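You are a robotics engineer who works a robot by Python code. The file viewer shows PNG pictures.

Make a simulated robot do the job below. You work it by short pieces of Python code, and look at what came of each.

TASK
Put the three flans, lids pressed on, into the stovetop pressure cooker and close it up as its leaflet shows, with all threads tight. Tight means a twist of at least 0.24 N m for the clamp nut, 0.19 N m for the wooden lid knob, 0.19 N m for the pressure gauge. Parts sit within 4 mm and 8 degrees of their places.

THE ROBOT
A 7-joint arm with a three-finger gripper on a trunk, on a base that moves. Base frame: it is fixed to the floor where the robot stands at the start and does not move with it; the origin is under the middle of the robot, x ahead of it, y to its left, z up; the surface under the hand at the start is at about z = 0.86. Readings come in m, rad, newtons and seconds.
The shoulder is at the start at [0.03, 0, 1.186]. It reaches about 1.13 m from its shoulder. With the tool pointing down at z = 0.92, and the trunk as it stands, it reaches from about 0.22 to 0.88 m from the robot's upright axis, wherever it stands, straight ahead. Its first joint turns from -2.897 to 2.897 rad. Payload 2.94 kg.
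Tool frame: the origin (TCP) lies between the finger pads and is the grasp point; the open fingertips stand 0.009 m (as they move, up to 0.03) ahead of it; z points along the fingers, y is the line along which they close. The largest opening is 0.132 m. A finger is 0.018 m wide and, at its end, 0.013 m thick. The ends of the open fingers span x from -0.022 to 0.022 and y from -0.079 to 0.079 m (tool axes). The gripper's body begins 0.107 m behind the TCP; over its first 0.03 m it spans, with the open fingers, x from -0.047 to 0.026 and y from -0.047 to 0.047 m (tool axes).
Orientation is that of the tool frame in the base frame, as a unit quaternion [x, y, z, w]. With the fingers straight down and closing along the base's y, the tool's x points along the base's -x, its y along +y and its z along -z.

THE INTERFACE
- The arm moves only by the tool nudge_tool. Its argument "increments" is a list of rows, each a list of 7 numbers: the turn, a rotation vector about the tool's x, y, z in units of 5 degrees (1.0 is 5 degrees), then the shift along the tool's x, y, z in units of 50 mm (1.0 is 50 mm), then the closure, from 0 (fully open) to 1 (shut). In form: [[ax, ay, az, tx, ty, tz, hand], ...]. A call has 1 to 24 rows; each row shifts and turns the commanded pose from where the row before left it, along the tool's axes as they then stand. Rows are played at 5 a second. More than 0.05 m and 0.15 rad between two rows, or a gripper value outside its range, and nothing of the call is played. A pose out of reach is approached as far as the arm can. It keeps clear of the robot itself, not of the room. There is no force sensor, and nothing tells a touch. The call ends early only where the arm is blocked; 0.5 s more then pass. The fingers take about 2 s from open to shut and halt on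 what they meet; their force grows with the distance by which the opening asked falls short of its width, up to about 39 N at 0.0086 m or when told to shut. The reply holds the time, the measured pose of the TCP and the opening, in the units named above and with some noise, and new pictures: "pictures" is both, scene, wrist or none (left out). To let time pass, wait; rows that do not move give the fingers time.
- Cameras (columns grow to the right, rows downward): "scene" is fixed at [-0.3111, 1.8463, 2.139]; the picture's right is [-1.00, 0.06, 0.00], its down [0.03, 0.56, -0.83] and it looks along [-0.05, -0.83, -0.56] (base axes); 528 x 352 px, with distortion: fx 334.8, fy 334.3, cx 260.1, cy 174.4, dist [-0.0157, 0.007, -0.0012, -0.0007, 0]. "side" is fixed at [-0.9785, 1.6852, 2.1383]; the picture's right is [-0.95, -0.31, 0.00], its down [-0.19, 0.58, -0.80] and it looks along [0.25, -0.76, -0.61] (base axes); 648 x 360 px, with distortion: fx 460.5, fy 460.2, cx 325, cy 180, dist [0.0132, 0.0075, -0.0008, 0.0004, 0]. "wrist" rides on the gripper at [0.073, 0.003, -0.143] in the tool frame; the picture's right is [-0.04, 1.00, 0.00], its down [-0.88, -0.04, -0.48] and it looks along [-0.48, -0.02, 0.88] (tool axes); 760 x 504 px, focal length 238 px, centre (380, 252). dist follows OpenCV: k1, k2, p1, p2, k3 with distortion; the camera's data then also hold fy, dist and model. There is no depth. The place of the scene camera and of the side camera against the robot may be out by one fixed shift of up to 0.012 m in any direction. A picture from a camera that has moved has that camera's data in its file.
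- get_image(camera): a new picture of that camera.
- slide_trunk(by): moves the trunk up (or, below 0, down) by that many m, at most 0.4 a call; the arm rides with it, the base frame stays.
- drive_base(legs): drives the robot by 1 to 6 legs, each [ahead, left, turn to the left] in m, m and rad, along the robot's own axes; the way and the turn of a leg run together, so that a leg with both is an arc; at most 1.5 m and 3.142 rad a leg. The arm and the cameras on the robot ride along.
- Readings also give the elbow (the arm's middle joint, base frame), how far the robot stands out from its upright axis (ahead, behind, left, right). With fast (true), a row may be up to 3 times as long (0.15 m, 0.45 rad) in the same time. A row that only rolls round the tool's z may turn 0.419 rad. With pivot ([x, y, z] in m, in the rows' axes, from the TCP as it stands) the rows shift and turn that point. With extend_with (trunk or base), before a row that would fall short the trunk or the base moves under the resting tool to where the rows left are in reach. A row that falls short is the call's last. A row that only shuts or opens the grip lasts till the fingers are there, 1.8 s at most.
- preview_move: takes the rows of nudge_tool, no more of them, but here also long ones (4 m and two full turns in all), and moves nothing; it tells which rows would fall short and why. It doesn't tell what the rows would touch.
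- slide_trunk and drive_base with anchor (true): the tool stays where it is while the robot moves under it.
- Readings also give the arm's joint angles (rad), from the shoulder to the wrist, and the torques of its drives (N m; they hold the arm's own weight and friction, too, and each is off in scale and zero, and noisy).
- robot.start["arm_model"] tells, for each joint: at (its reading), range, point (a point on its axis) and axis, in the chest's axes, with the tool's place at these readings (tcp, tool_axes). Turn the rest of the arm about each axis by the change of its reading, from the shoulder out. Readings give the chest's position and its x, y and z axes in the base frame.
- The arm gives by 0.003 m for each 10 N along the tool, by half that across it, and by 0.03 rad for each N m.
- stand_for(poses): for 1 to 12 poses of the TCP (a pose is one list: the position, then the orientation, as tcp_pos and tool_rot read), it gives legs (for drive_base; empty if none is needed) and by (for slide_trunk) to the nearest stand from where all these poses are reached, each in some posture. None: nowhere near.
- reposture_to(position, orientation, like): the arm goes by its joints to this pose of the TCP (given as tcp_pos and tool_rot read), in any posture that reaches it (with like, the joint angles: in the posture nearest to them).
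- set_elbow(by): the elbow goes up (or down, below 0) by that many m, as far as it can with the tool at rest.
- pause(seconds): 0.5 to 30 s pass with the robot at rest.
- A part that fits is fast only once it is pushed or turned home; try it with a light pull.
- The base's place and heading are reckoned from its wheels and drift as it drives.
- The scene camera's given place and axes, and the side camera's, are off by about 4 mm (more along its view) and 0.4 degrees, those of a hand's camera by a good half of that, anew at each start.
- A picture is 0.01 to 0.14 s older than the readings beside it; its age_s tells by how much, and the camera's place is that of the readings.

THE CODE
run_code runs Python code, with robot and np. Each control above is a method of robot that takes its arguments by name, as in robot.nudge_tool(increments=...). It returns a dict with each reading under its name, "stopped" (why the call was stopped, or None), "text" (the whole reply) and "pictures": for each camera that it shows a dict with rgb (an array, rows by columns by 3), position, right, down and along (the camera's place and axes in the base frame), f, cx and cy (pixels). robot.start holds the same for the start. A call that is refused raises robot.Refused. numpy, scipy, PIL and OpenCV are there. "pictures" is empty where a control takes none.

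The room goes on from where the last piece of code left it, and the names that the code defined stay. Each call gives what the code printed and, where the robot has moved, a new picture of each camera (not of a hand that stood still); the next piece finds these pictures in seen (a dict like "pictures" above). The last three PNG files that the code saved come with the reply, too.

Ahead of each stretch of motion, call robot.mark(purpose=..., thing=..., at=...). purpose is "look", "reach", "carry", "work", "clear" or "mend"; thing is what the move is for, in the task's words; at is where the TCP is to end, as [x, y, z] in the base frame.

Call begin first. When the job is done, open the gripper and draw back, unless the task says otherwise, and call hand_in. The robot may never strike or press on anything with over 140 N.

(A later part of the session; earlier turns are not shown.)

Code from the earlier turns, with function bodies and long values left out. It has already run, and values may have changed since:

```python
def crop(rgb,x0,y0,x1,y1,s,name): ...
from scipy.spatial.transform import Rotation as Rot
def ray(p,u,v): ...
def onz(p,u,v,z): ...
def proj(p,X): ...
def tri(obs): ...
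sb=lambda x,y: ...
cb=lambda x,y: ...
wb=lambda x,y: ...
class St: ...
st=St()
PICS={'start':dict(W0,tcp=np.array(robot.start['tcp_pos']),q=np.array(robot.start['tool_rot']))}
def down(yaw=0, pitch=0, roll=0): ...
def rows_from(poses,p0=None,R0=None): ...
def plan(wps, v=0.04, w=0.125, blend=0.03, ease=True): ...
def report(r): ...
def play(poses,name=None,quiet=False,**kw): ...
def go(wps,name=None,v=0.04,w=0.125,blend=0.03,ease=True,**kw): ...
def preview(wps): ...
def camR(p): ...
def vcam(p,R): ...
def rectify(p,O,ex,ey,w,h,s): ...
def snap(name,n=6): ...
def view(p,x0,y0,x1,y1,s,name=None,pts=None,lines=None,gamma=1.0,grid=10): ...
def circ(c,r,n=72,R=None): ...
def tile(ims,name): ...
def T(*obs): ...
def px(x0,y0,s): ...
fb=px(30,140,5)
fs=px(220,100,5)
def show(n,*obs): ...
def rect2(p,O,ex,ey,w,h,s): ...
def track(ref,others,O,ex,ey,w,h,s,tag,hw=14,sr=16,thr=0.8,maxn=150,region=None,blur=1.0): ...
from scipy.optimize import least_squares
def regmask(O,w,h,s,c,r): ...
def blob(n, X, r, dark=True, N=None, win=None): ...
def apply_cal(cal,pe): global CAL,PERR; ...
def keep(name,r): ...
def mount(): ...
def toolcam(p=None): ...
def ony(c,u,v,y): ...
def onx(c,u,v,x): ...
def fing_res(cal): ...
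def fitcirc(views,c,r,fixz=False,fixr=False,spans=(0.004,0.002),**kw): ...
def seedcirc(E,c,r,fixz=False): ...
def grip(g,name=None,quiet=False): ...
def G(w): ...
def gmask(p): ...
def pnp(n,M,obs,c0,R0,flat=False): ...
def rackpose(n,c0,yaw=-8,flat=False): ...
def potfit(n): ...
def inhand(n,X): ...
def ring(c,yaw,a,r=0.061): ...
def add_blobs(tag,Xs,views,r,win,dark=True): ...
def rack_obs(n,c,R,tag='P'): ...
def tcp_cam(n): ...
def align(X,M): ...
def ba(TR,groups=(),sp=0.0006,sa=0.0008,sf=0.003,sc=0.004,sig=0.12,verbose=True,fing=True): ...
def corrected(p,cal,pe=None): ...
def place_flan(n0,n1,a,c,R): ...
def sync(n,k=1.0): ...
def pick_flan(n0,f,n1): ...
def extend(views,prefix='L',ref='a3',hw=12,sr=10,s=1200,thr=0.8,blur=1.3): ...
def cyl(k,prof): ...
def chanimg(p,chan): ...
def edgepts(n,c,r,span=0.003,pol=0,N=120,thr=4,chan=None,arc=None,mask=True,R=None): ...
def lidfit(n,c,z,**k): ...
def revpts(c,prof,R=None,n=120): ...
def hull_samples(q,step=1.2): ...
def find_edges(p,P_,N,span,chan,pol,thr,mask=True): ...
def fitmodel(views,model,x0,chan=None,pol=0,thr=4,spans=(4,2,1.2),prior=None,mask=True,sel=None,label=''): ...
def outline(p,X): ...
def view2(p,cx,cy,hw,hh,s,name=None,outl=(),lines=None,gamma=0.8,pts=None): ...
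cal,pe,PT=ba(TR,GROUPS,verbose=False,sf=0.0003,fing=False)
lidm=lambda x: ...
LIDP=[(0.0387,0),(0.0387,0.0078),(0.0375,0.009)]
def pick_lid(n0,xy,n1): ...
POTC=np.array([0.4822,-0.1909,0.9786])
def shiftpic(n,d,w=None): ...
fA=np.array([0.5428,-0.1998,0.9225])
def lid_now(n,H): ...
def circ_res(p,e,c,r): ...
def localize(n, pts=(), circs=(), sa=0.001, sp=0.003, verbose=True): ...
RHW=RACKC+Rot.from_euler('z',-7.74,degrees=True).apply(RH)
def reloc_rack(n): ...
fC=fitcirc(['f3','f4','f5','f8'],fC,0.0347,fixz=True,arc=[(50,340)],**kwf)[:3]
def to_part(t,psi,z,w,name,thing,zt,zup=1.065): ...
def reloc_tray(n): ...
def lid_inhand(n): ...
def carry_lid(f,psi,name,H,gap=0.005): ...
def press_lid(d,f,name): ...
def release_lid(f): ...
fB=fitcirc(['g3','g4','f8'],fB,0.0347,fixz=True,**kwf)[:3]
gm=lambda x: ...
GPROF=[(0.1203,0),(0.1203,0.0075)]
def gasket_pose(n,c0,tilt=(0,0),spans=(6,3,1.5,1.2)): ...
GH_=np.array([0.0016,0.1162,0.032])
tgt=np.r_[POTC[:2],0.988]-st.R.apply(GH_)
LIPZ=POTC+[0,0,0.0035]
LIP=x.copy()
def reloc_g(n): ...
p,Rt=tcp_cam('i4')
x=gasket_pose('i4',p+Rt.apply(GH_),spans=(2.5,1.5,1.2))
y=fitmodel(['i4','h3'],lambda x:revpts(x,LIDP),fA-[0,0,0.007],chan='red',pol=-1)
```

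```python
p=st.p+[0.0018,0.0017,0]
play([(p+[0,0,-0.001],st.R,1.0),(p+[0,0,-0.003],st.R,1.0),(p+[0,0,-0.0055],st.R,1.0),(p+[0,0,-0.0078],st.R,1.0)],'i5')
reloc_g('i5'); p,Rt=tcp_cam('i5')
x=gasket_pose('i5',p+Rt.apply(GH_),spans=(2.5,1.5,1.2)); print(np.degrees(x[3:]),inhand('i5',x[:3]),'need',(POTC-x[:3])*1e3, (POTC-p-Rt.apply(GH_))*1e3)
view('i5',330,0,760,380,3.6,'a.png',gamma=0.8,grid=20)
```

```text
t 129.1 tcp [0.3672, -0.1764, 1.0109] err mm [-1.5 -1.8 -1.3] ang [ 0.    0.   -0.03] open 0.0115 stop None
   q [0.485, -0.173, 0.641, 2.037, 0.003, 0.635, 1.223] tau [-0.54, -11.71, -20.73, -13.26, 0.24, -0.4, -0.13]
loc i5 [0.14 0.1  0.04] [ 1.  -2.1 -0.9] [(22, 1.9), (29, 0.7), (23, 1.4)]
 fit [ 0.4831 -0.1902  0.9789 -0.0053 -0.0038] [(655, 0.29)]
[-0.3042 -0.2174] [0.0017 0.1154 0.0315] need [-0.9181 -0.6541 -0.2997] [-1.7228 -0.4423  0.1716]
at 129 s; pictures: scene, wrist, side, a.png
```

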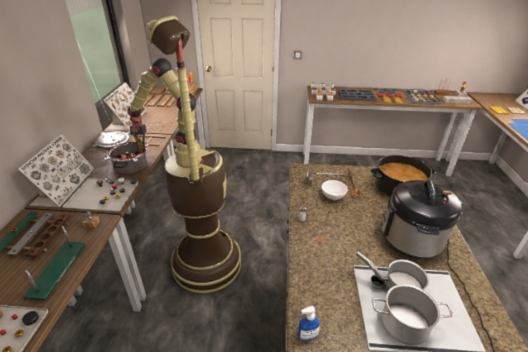

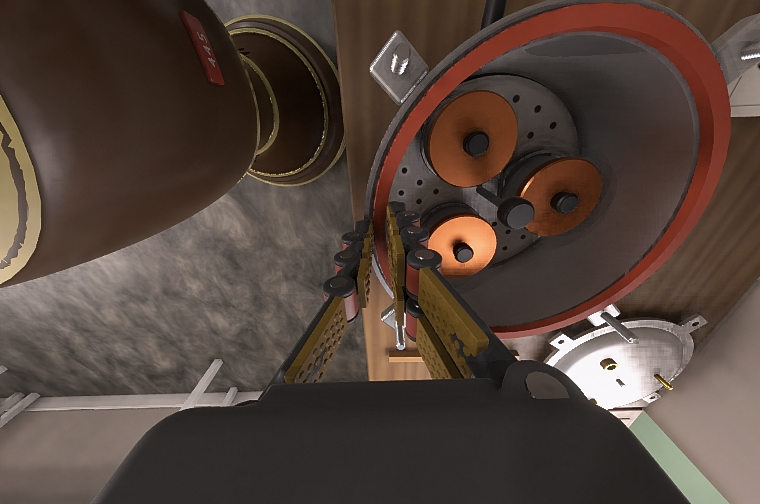

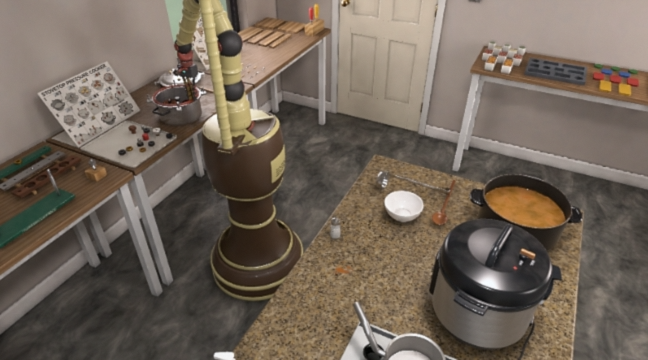

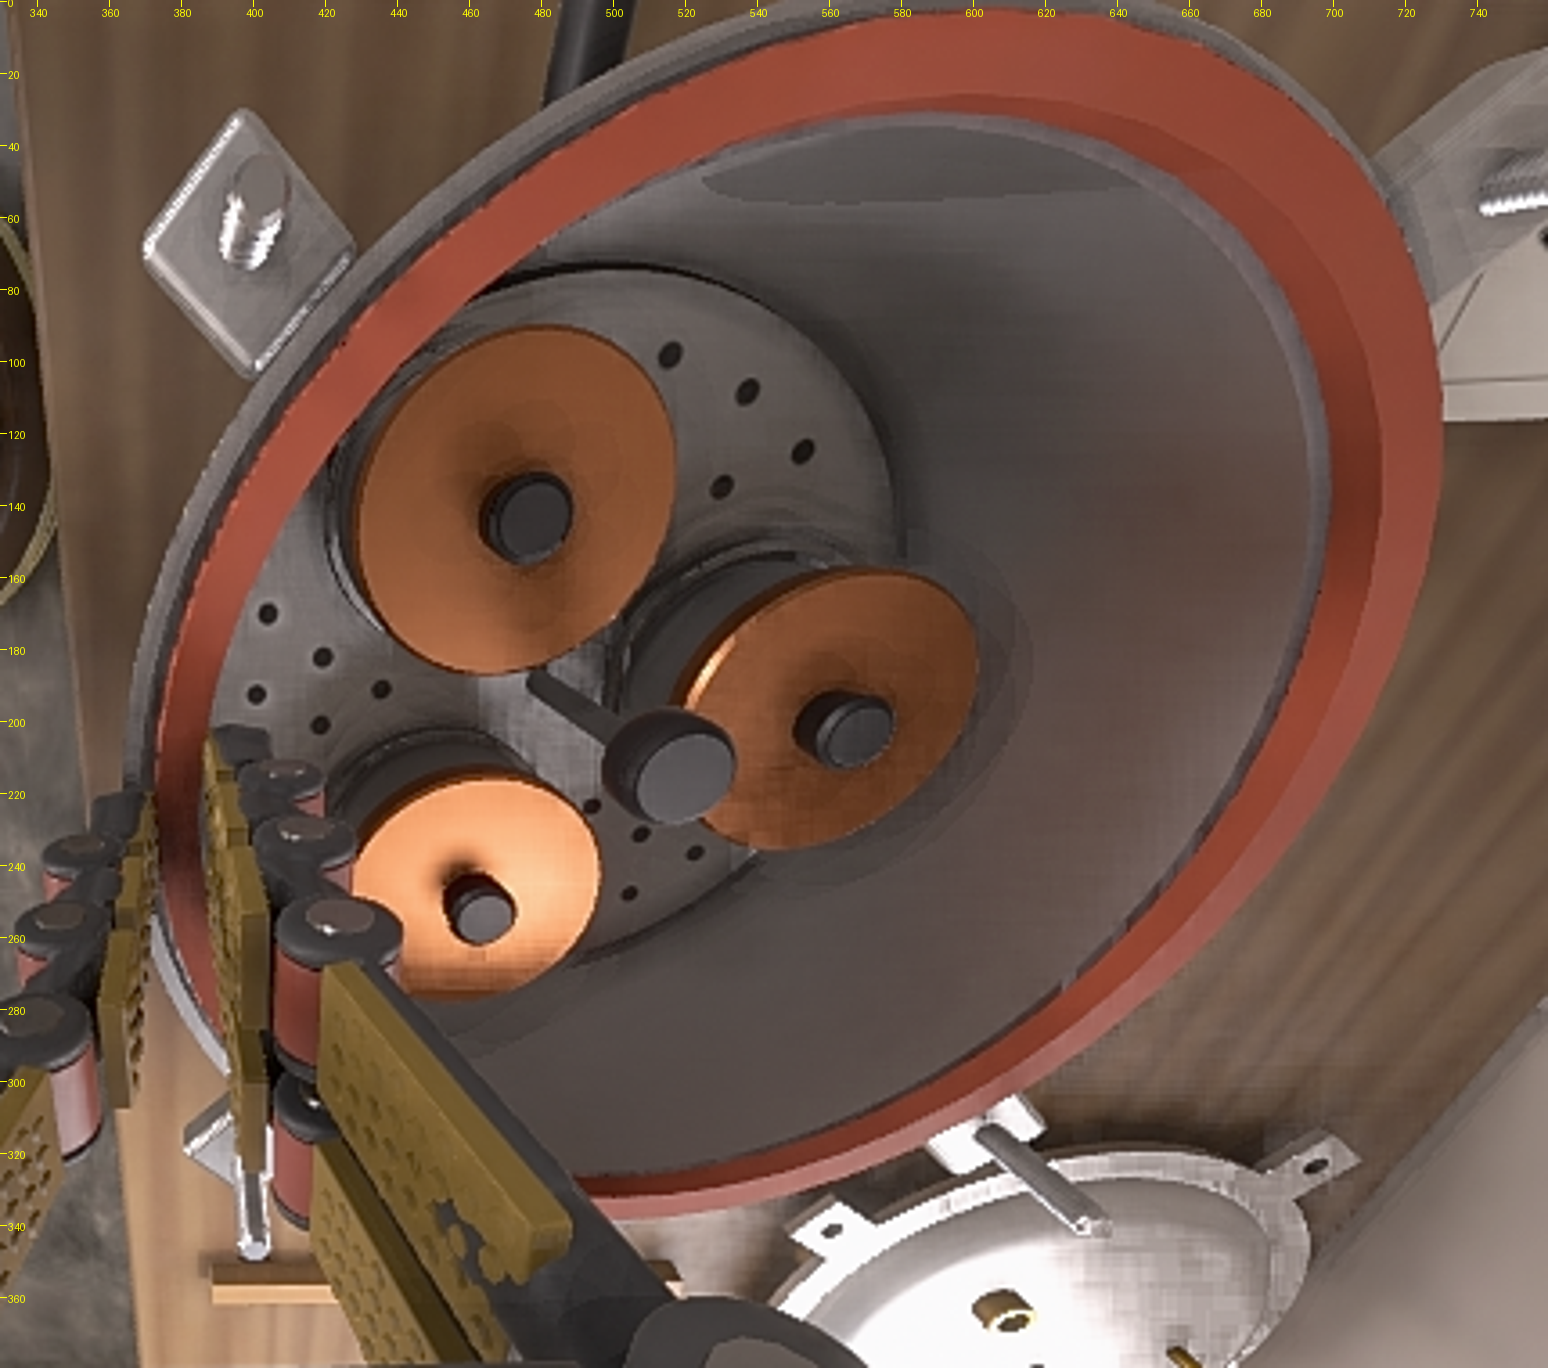

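```python
view('b1',0,0,260,300,5.5,'a.png',gamma=1.3)
view('a4',0,10,280,280,5.5,'b.png',gamma=1.3)
view('c4',0,280,210,445,7,'c.png',gamma=1.3)
print({k_:PT[k_] for k_ in ('H0','H1','H2')})
for psi in (-8,-98,82):
    r=robot.stand_for(poses=[[0.721,-0.567,0.925,*down(psi).as_quat().tolist()],[0.721,-0.567,1.08,*down(psi).as_quat().tolist()]]); print(psi,r['text'] if isinstance(r,dict) else r)
```

```text
{'H0': array([ 0.8194, -0.4642,  0.8799]), 'H1': array([ 0.6186, -0.4679,  0.8797]), 'H2': array([ 0.8232, -0.665 ,  0.8799])}
-8 legs: [[0.075, -0.3, 0.0]]
by: 0.0
-98 legs: [[0.075, -0.3, 0.0]]
by: 0.0
82 legs: [[0.075, -0.3, 0.0]]
by: 0.0
at 129 s; pictures: scene, wrist, side, a.png, b.png, c.png
```

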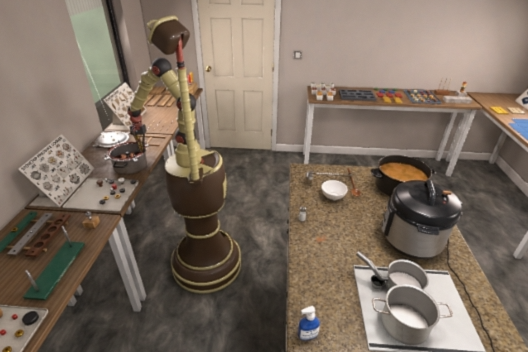

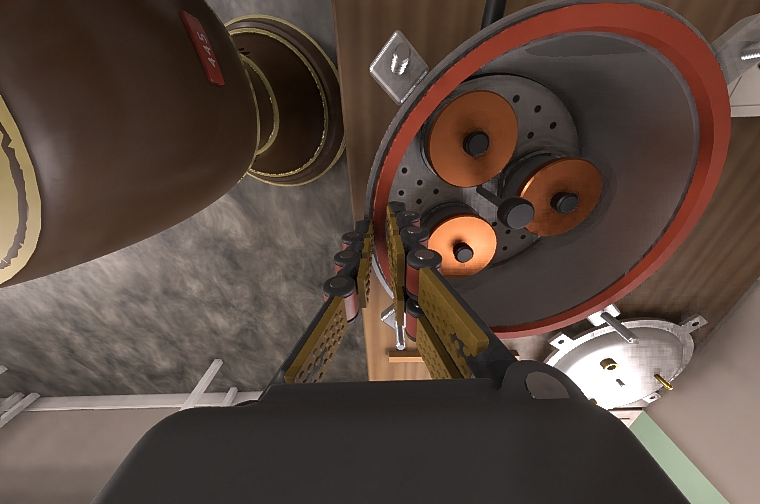

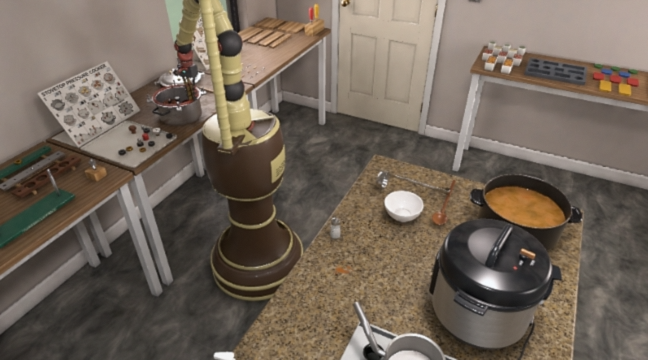

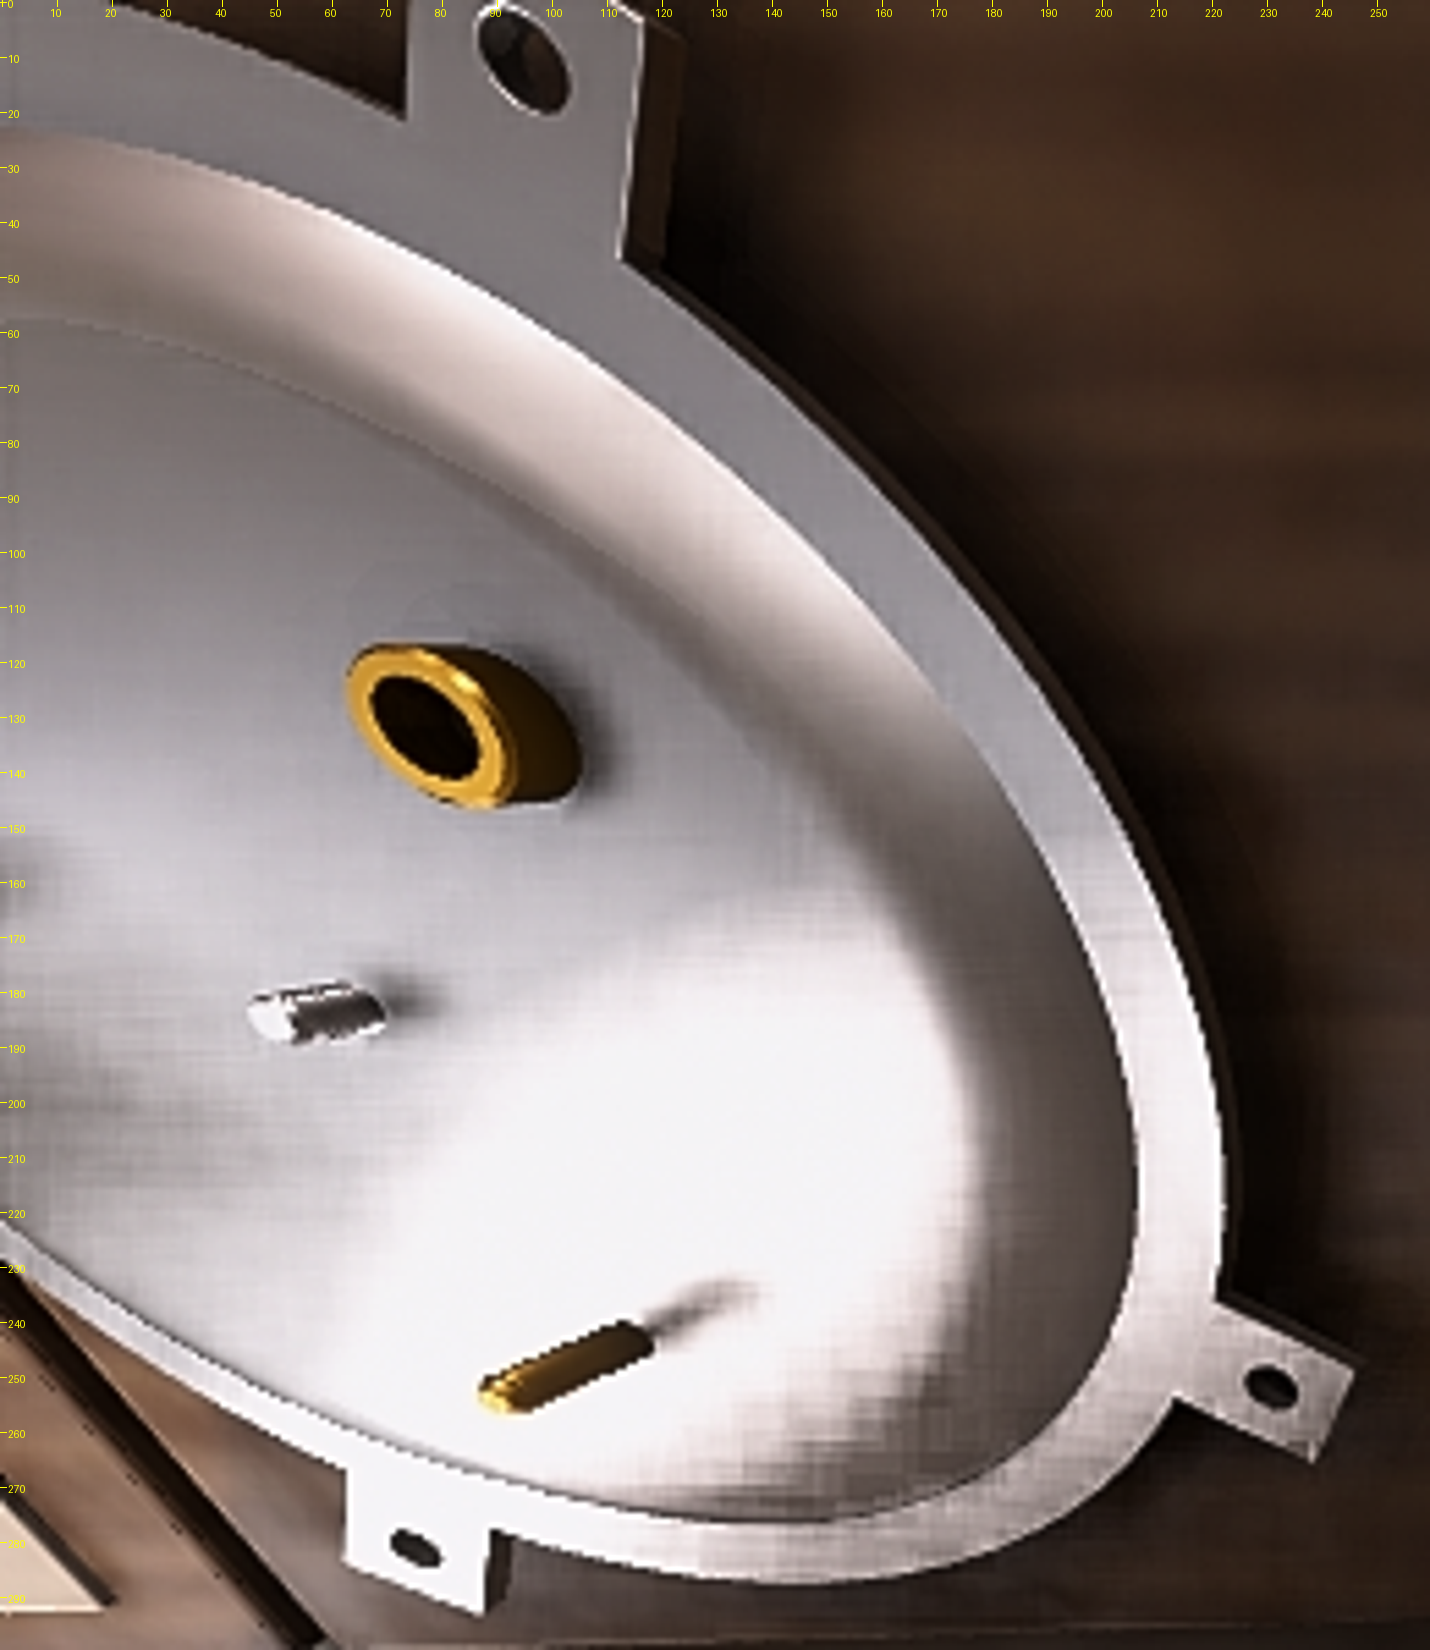

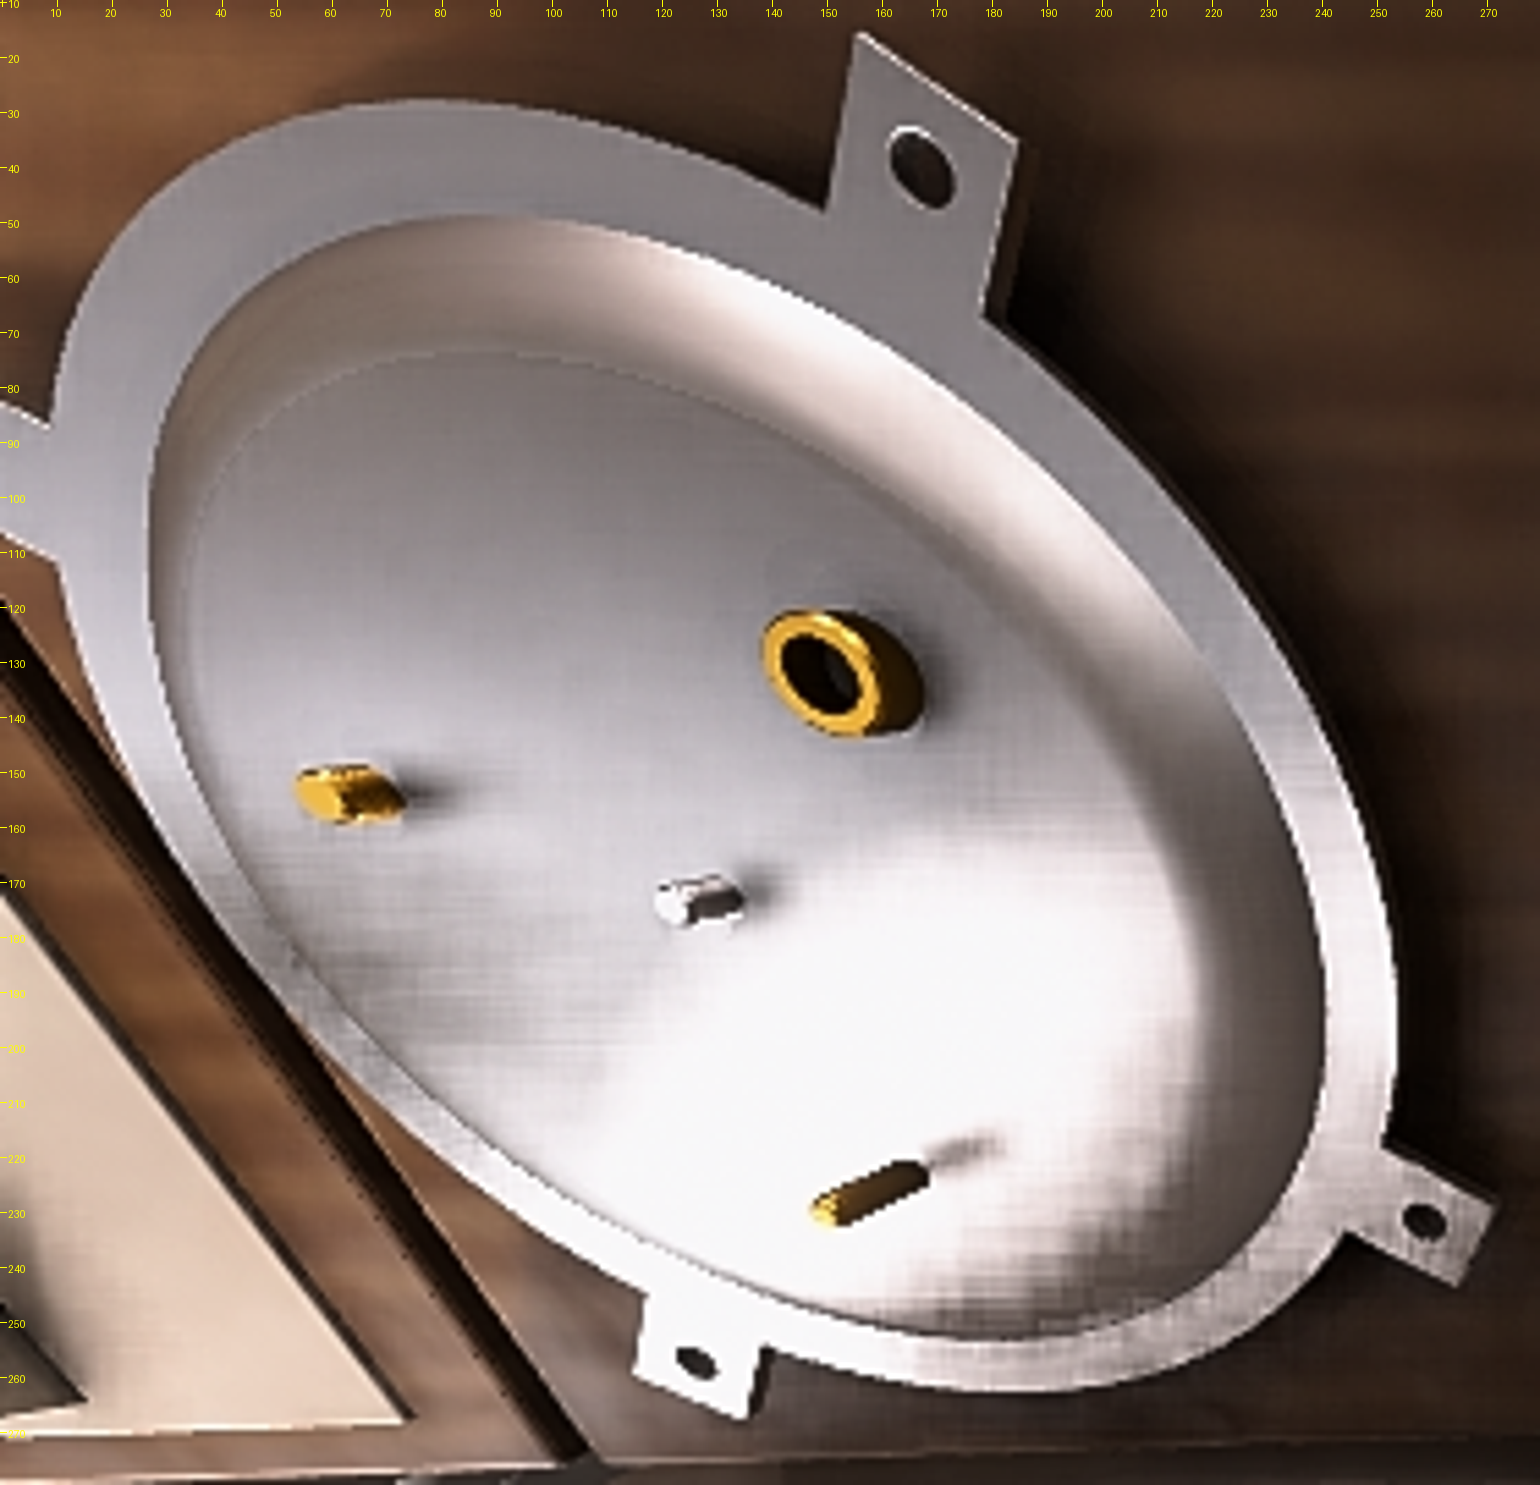

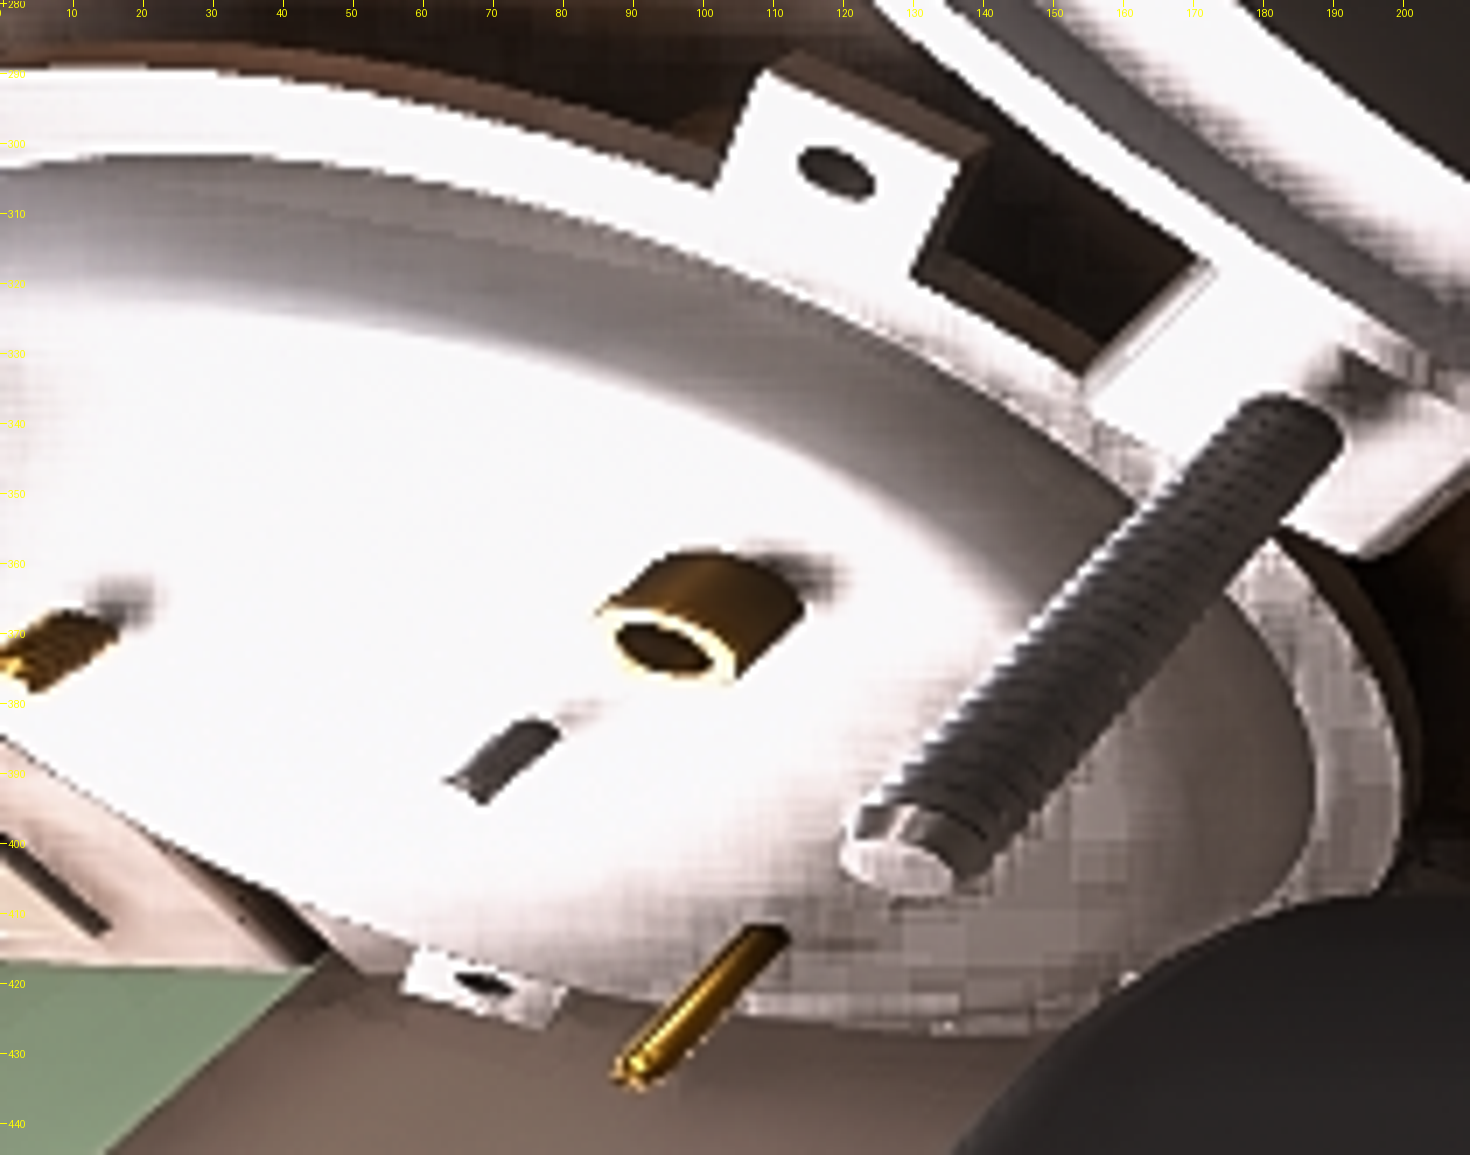

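```python
B1=px(0,0,5.5); A4=px(0,10,5.5); C4=px(0,280,7); I5=px(330,0,3.6)
LC0=(PT['H1']+PT['H2'])/2; print('centre',LC0)
LYAW=np.degrees(np.arctan2(*(PT['H0']-PT['H1'])[1::-1])); print(LYAW,np.degrees(np.arctan2(*(PT['H0']-PT['H2'])[1::-1]))-90,np.linalg.norm(PT['H1']-PT['H2'])/2)
F={}
F['c top']=show('c top',('b1',*B1(272,1018)),('a4',*A4(674,906)),('c4',*C4(463,793)))
F['c base']=show('c base',('b1',*B1(358,1011)),('a4',*A4(722,897)),('c4',*C4(535,733)))
F['seat top']=show('seat top',('b1',*B1(426,727)),('a4',*A4(820,672)),('c4',*C4(664,648)))
F['vent top']=show('vent top',('b1',*B1(498,1395)),('a4',*A4(825,1210)),('c4',*C4(633,1076)))
F['vent base']=show('vent base',('b1',*B1(630,1340)),('a4',*A4(910,1175)),('c4',*C4(766,935)))
F['g top']=show('g top',('a4',*A4(320,796)),('a1',*fb(335,433)),('start',*fs(362,961)))
RL=Rot.from_euler('z',LYAW,degrees=True)
for k_,v in F.items(): d_=RL.inv().apply(v-LC0); print(k_,(d_*1e3).round(1),np.hypot(*d_[:2]).round(4),np.degrees(np.arctan2(d_[1],d_[0])).round(1))
def lidw(c,R,pts): return np.array(c)+R.apply(pts)
L=[circ(LC0+[0,0,0.015],0.004,24),circ(LC0+[0,0,0.027],0.004,24),circ(F['seat top'],0.011,36),circ(F['seat top'],0.007,36),circ((*F['seat top'][:2],LC0[2]+0.015),0.011,36),circ(F['vent top'],0.003,24),circ((*F['vent top'][:2],LC0[2]+0.015),0.003,24),circ(PT['H1'],0.005,36),circ(PT['H0'],0.005,36),circ(LC0,0.126,200),circ(LC0-[0,0,0.006],0.126,200),circ(LC0,0.111,200),circ(LC0+[0,0,0.015],0.095,200)]
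view('b1',0,0,260,300,5.5,'a.png',gamma=1.3,lines=L)
view('c4',0,280,210,445,7,'c.png',gamma=1.3,lines=L)
```

```text
centre [ 0.7209 -0.5664  0.8798]
1.0613794313570837 1.0948145672146694 0.14204502223886895
c top [ 0.7204 -0.5664  0.9052] [[0.7, 0.2], [-0.1, -0.2], [-0.4, 0.1]]
c base [ 0.7211 -0.5667  0.8946] [[-0.3, -0.4], [0.3, 0.3], [-0.1, 0.0]]
seat top [ 0.6885 -0.5131  0.9039] [[-0.1, -0.3], [0.2, 0.3], [-0.1, 0.0]]
vent top [ 0.782  -0.5646  0.9173] [[-0.3, -0.1], [0.1, 0.1], [0.2, -0.1]]
vent base [ 0.7829 -0.5655  0.8942] [[-0.1, 0.1], [0.1, -0.0], [-0.0, -0.0]]
g top [ 0.6905 -0.621   0.902 ] [[1.6, -0.1], [-0.7, 0.2], [-0.0, 0.1]]
c top [-0.5  0.  25.4] 0.0005 176.5
c base [ 0.1 -0.3 14.8] 0.0003 -63.0
seat top [-31.5  53.9  24.1] 0.0625 120.3
vent top [61.   0.7 37.5] 0.061 0.7
vent base [62.  -0.2 14.4] 0.062 -0.2
g top [-31.5 -54.   22.2] 0.0625 -120.2
at 129 s; pictures: a.png, c.png
```

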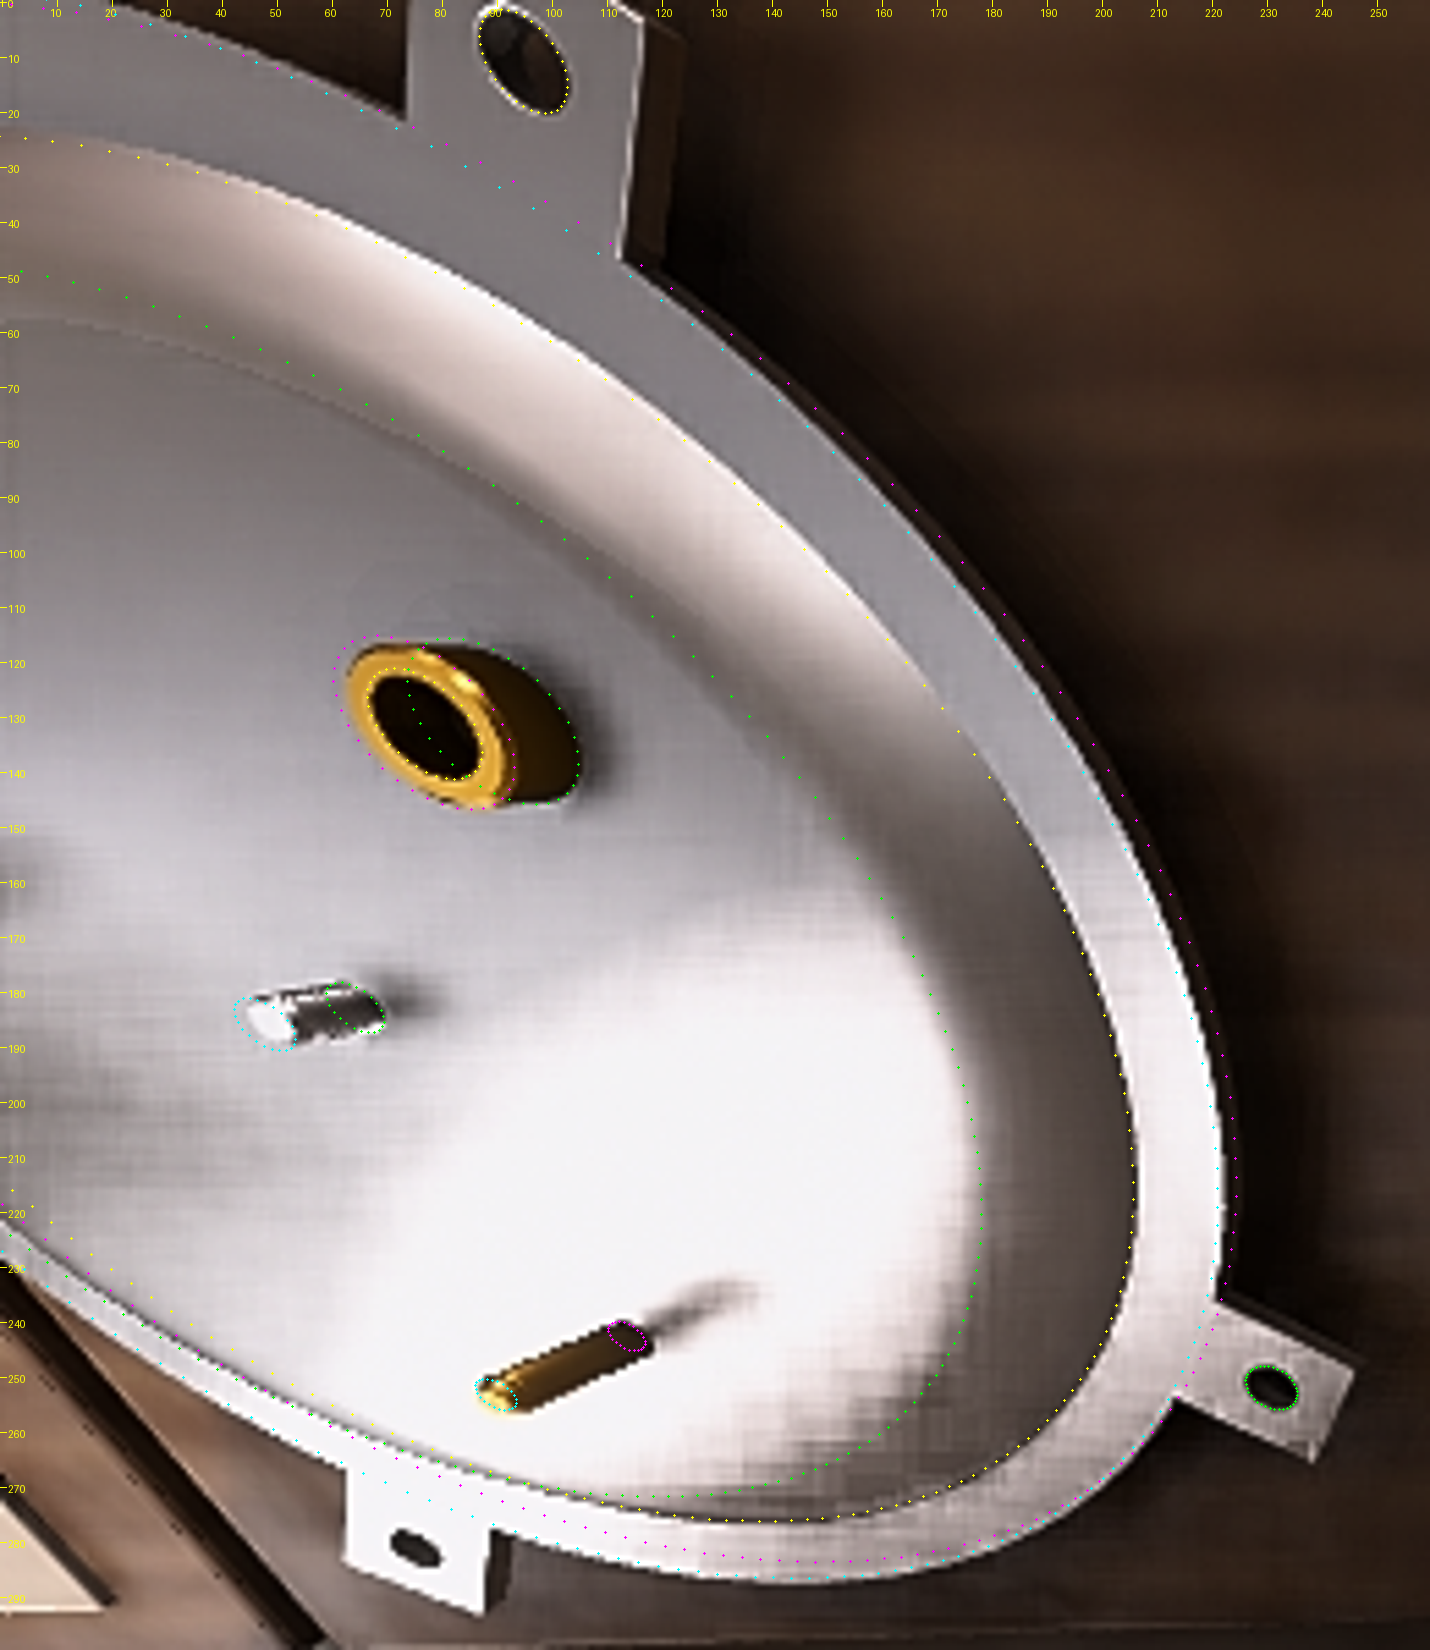

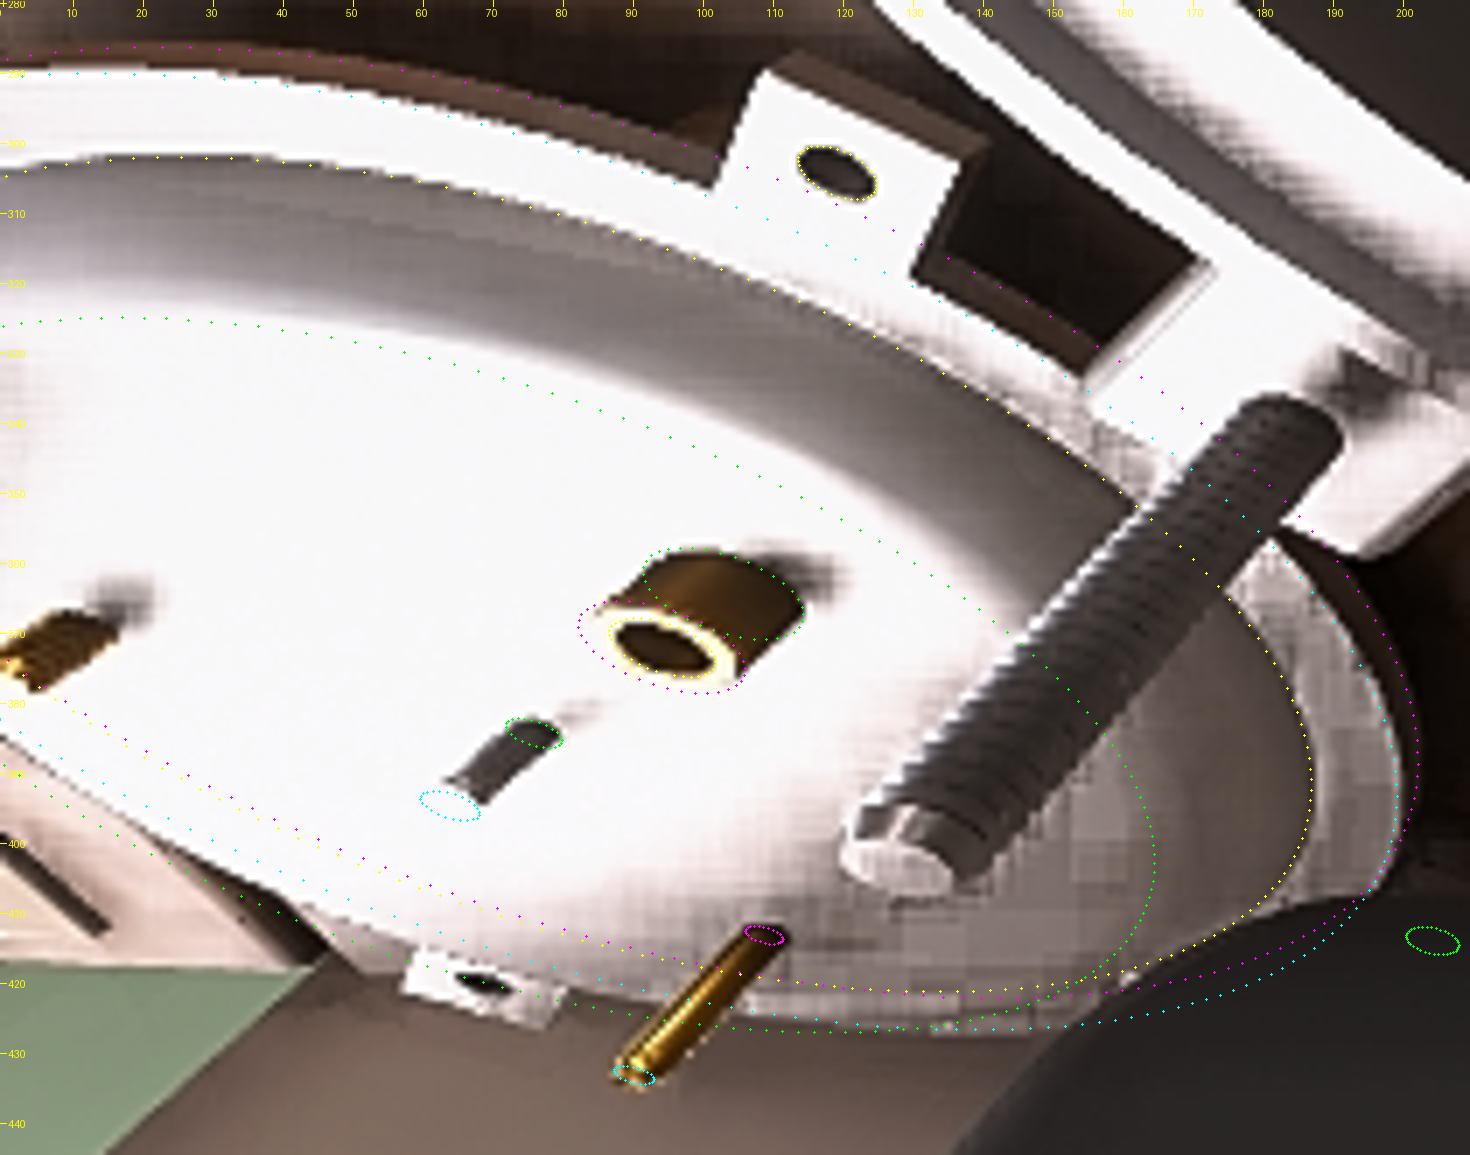

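```python
def studs(yaw=-8.0,z=1.009,c=None,r=0.142):
    c=POTC if c is None else c
    return np.array([[c[0]+r*np.cos(np.radians(yaw+a)),c[1]+r*np.sin(np.radians(yaw+a)),z] for a in (45,135,225,315)])
for n in ('c3','c4','d3','d4'): reloc_rack(n)
for n in ('e3','e4'): localize(n,[],[(POTC,0.11,dict(pol=1)),(LIP[:3],LIP[3],dict(pol=0))])
def studview(n,i,yaw=-8.0,z=1.009,hw=22,s=9):
    S=studs(yaw,z)[i]; u,v=proj(PICS[n],S-[0,0,0.004])[0]
    return view2(n,u,v,hw,hw,s,None,lines=[circ(S,0.003,20),circ(S-[0,0,0.001],0.004,20),circ(S-[0,0,0.012],0.004,20)],gamma=1)
tile([studview('e4',1),studview('e3',1),studview('h3',1),studview('i5',1)],'a.png')
tile([studview('c4',3),studview('c3',3),studview('d3',3),studview('h4',3)],'b.png')
tile([studview('f5',0),studview('e3',0),studview('g4',2),studview('d3',2)],'c.png')
```

```text
loc c3 [-0.01  0.03 -0.01] [ 0.4  0.3 -0.7] [(24, 0.4), (58, 0.6)]
loc c4 [ 0.03 -0.05 -0.04] [ 0.6  0.2 -0.3] [(18, 0.5), (45, 0.6)]
loc d3 [0.02 0.03 0.01] [ 1.  -0.2  0.6] [(24, 0.4), (56, 0.4)]
loc d4 [-0.01 -0.02 -0.04] [-0.3 -0.2  1.2] [(18, 0.4), (46, 0.4)]
loc e3 [ 0.02 -0.01  0.  ] [ 1.  -1.3  0.6] [(58, 0.5), (69, 0.4)]
loc e4 [ 0.02 -0.   -0.  ] [ 0.1 -1.1 -0.5] [(61, 0.5), (63, 0.6)]
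at 129 s; pictures: a.png, b.png, c.png
```

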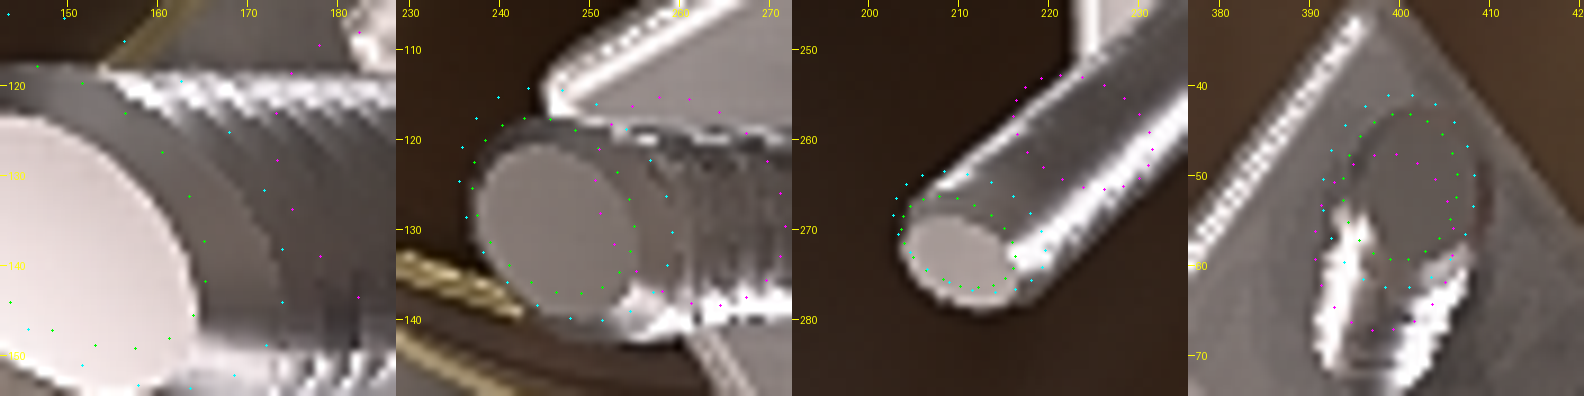

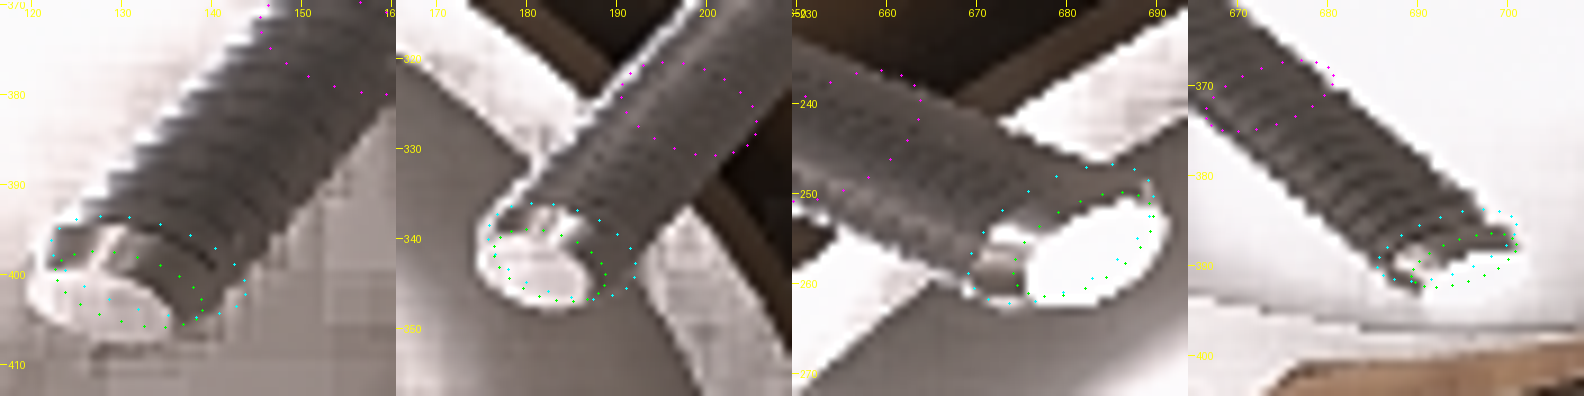

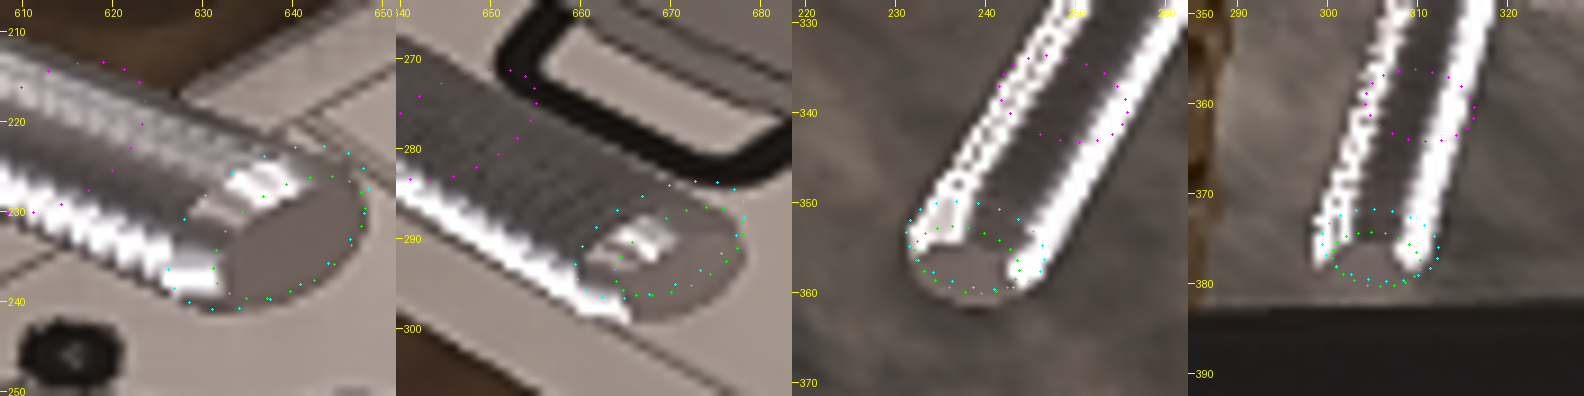

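```python
SO=[('e4',1,149.3,138.7),('e3',1,246.2,130),('h3',1,210.2,273.3),('i5',1,402,51),('c4',3,127.6,403.2),('c3',3,180.9,343.5),('d3',3,683.4,256.3),('f5',0,639.8,233.7),('e3',0,670.5,293.5),('g4',2,237.8,357.9)]
s=least_squares(lambda x:np.concatenate([proj(PICS[n],studs(x[0],x[1],x[2:4],x[4])[i])[0]-[u,v] for n,i,u,v in SO]),[-8,1.009,*POTC[:2],0.142],x_scale=[1,.001,.001,.001,.001],loss='soft_l1',f_scale=0.4)
print(s.x,s.fun.round(1)); PYAW,STUDZ=s.x[0],s.x[1]
robot.mark(purpose='clear',thing='gasket',at=[0.44,-0.2,1.08])
grip(G(0.024),quiet=True)
p=st.p.copy()
go([(p+[0,0,0.03],),((0.47,-0.22,1.08),down(-30),G(0.07))],'j1')
view('j1',180,0,640,380,3.4,'a.png',gamma=0.8,grid=20)
```

```text
[-8.0607  1.0101  0.4821 -0.191   0.1411] [-0.2 -0.3  0.   0.3  0.4 -0.2 -0.3  1.4  1.   0.3  0.5  0.3 -0.7  0.6 -0.1  0.7  0.6  0.4 -0.2 -0.3]
t 133.6 tcp [0.469, -0.2209, 1.0785] err mm [-1.  -0.9 -1.5] ang [ 0.02 -0.36  0.09] open 0.0699 stop None
   q [0.471, -0.005, 0.517, 1.765, 0.003, 0.859, 0.049] tau [-0.14, -15.6, -22.94, -15.44, 0.36, -0.13, -0.15]
at 134 s; pictures: scene, wrist, side, a.png
```

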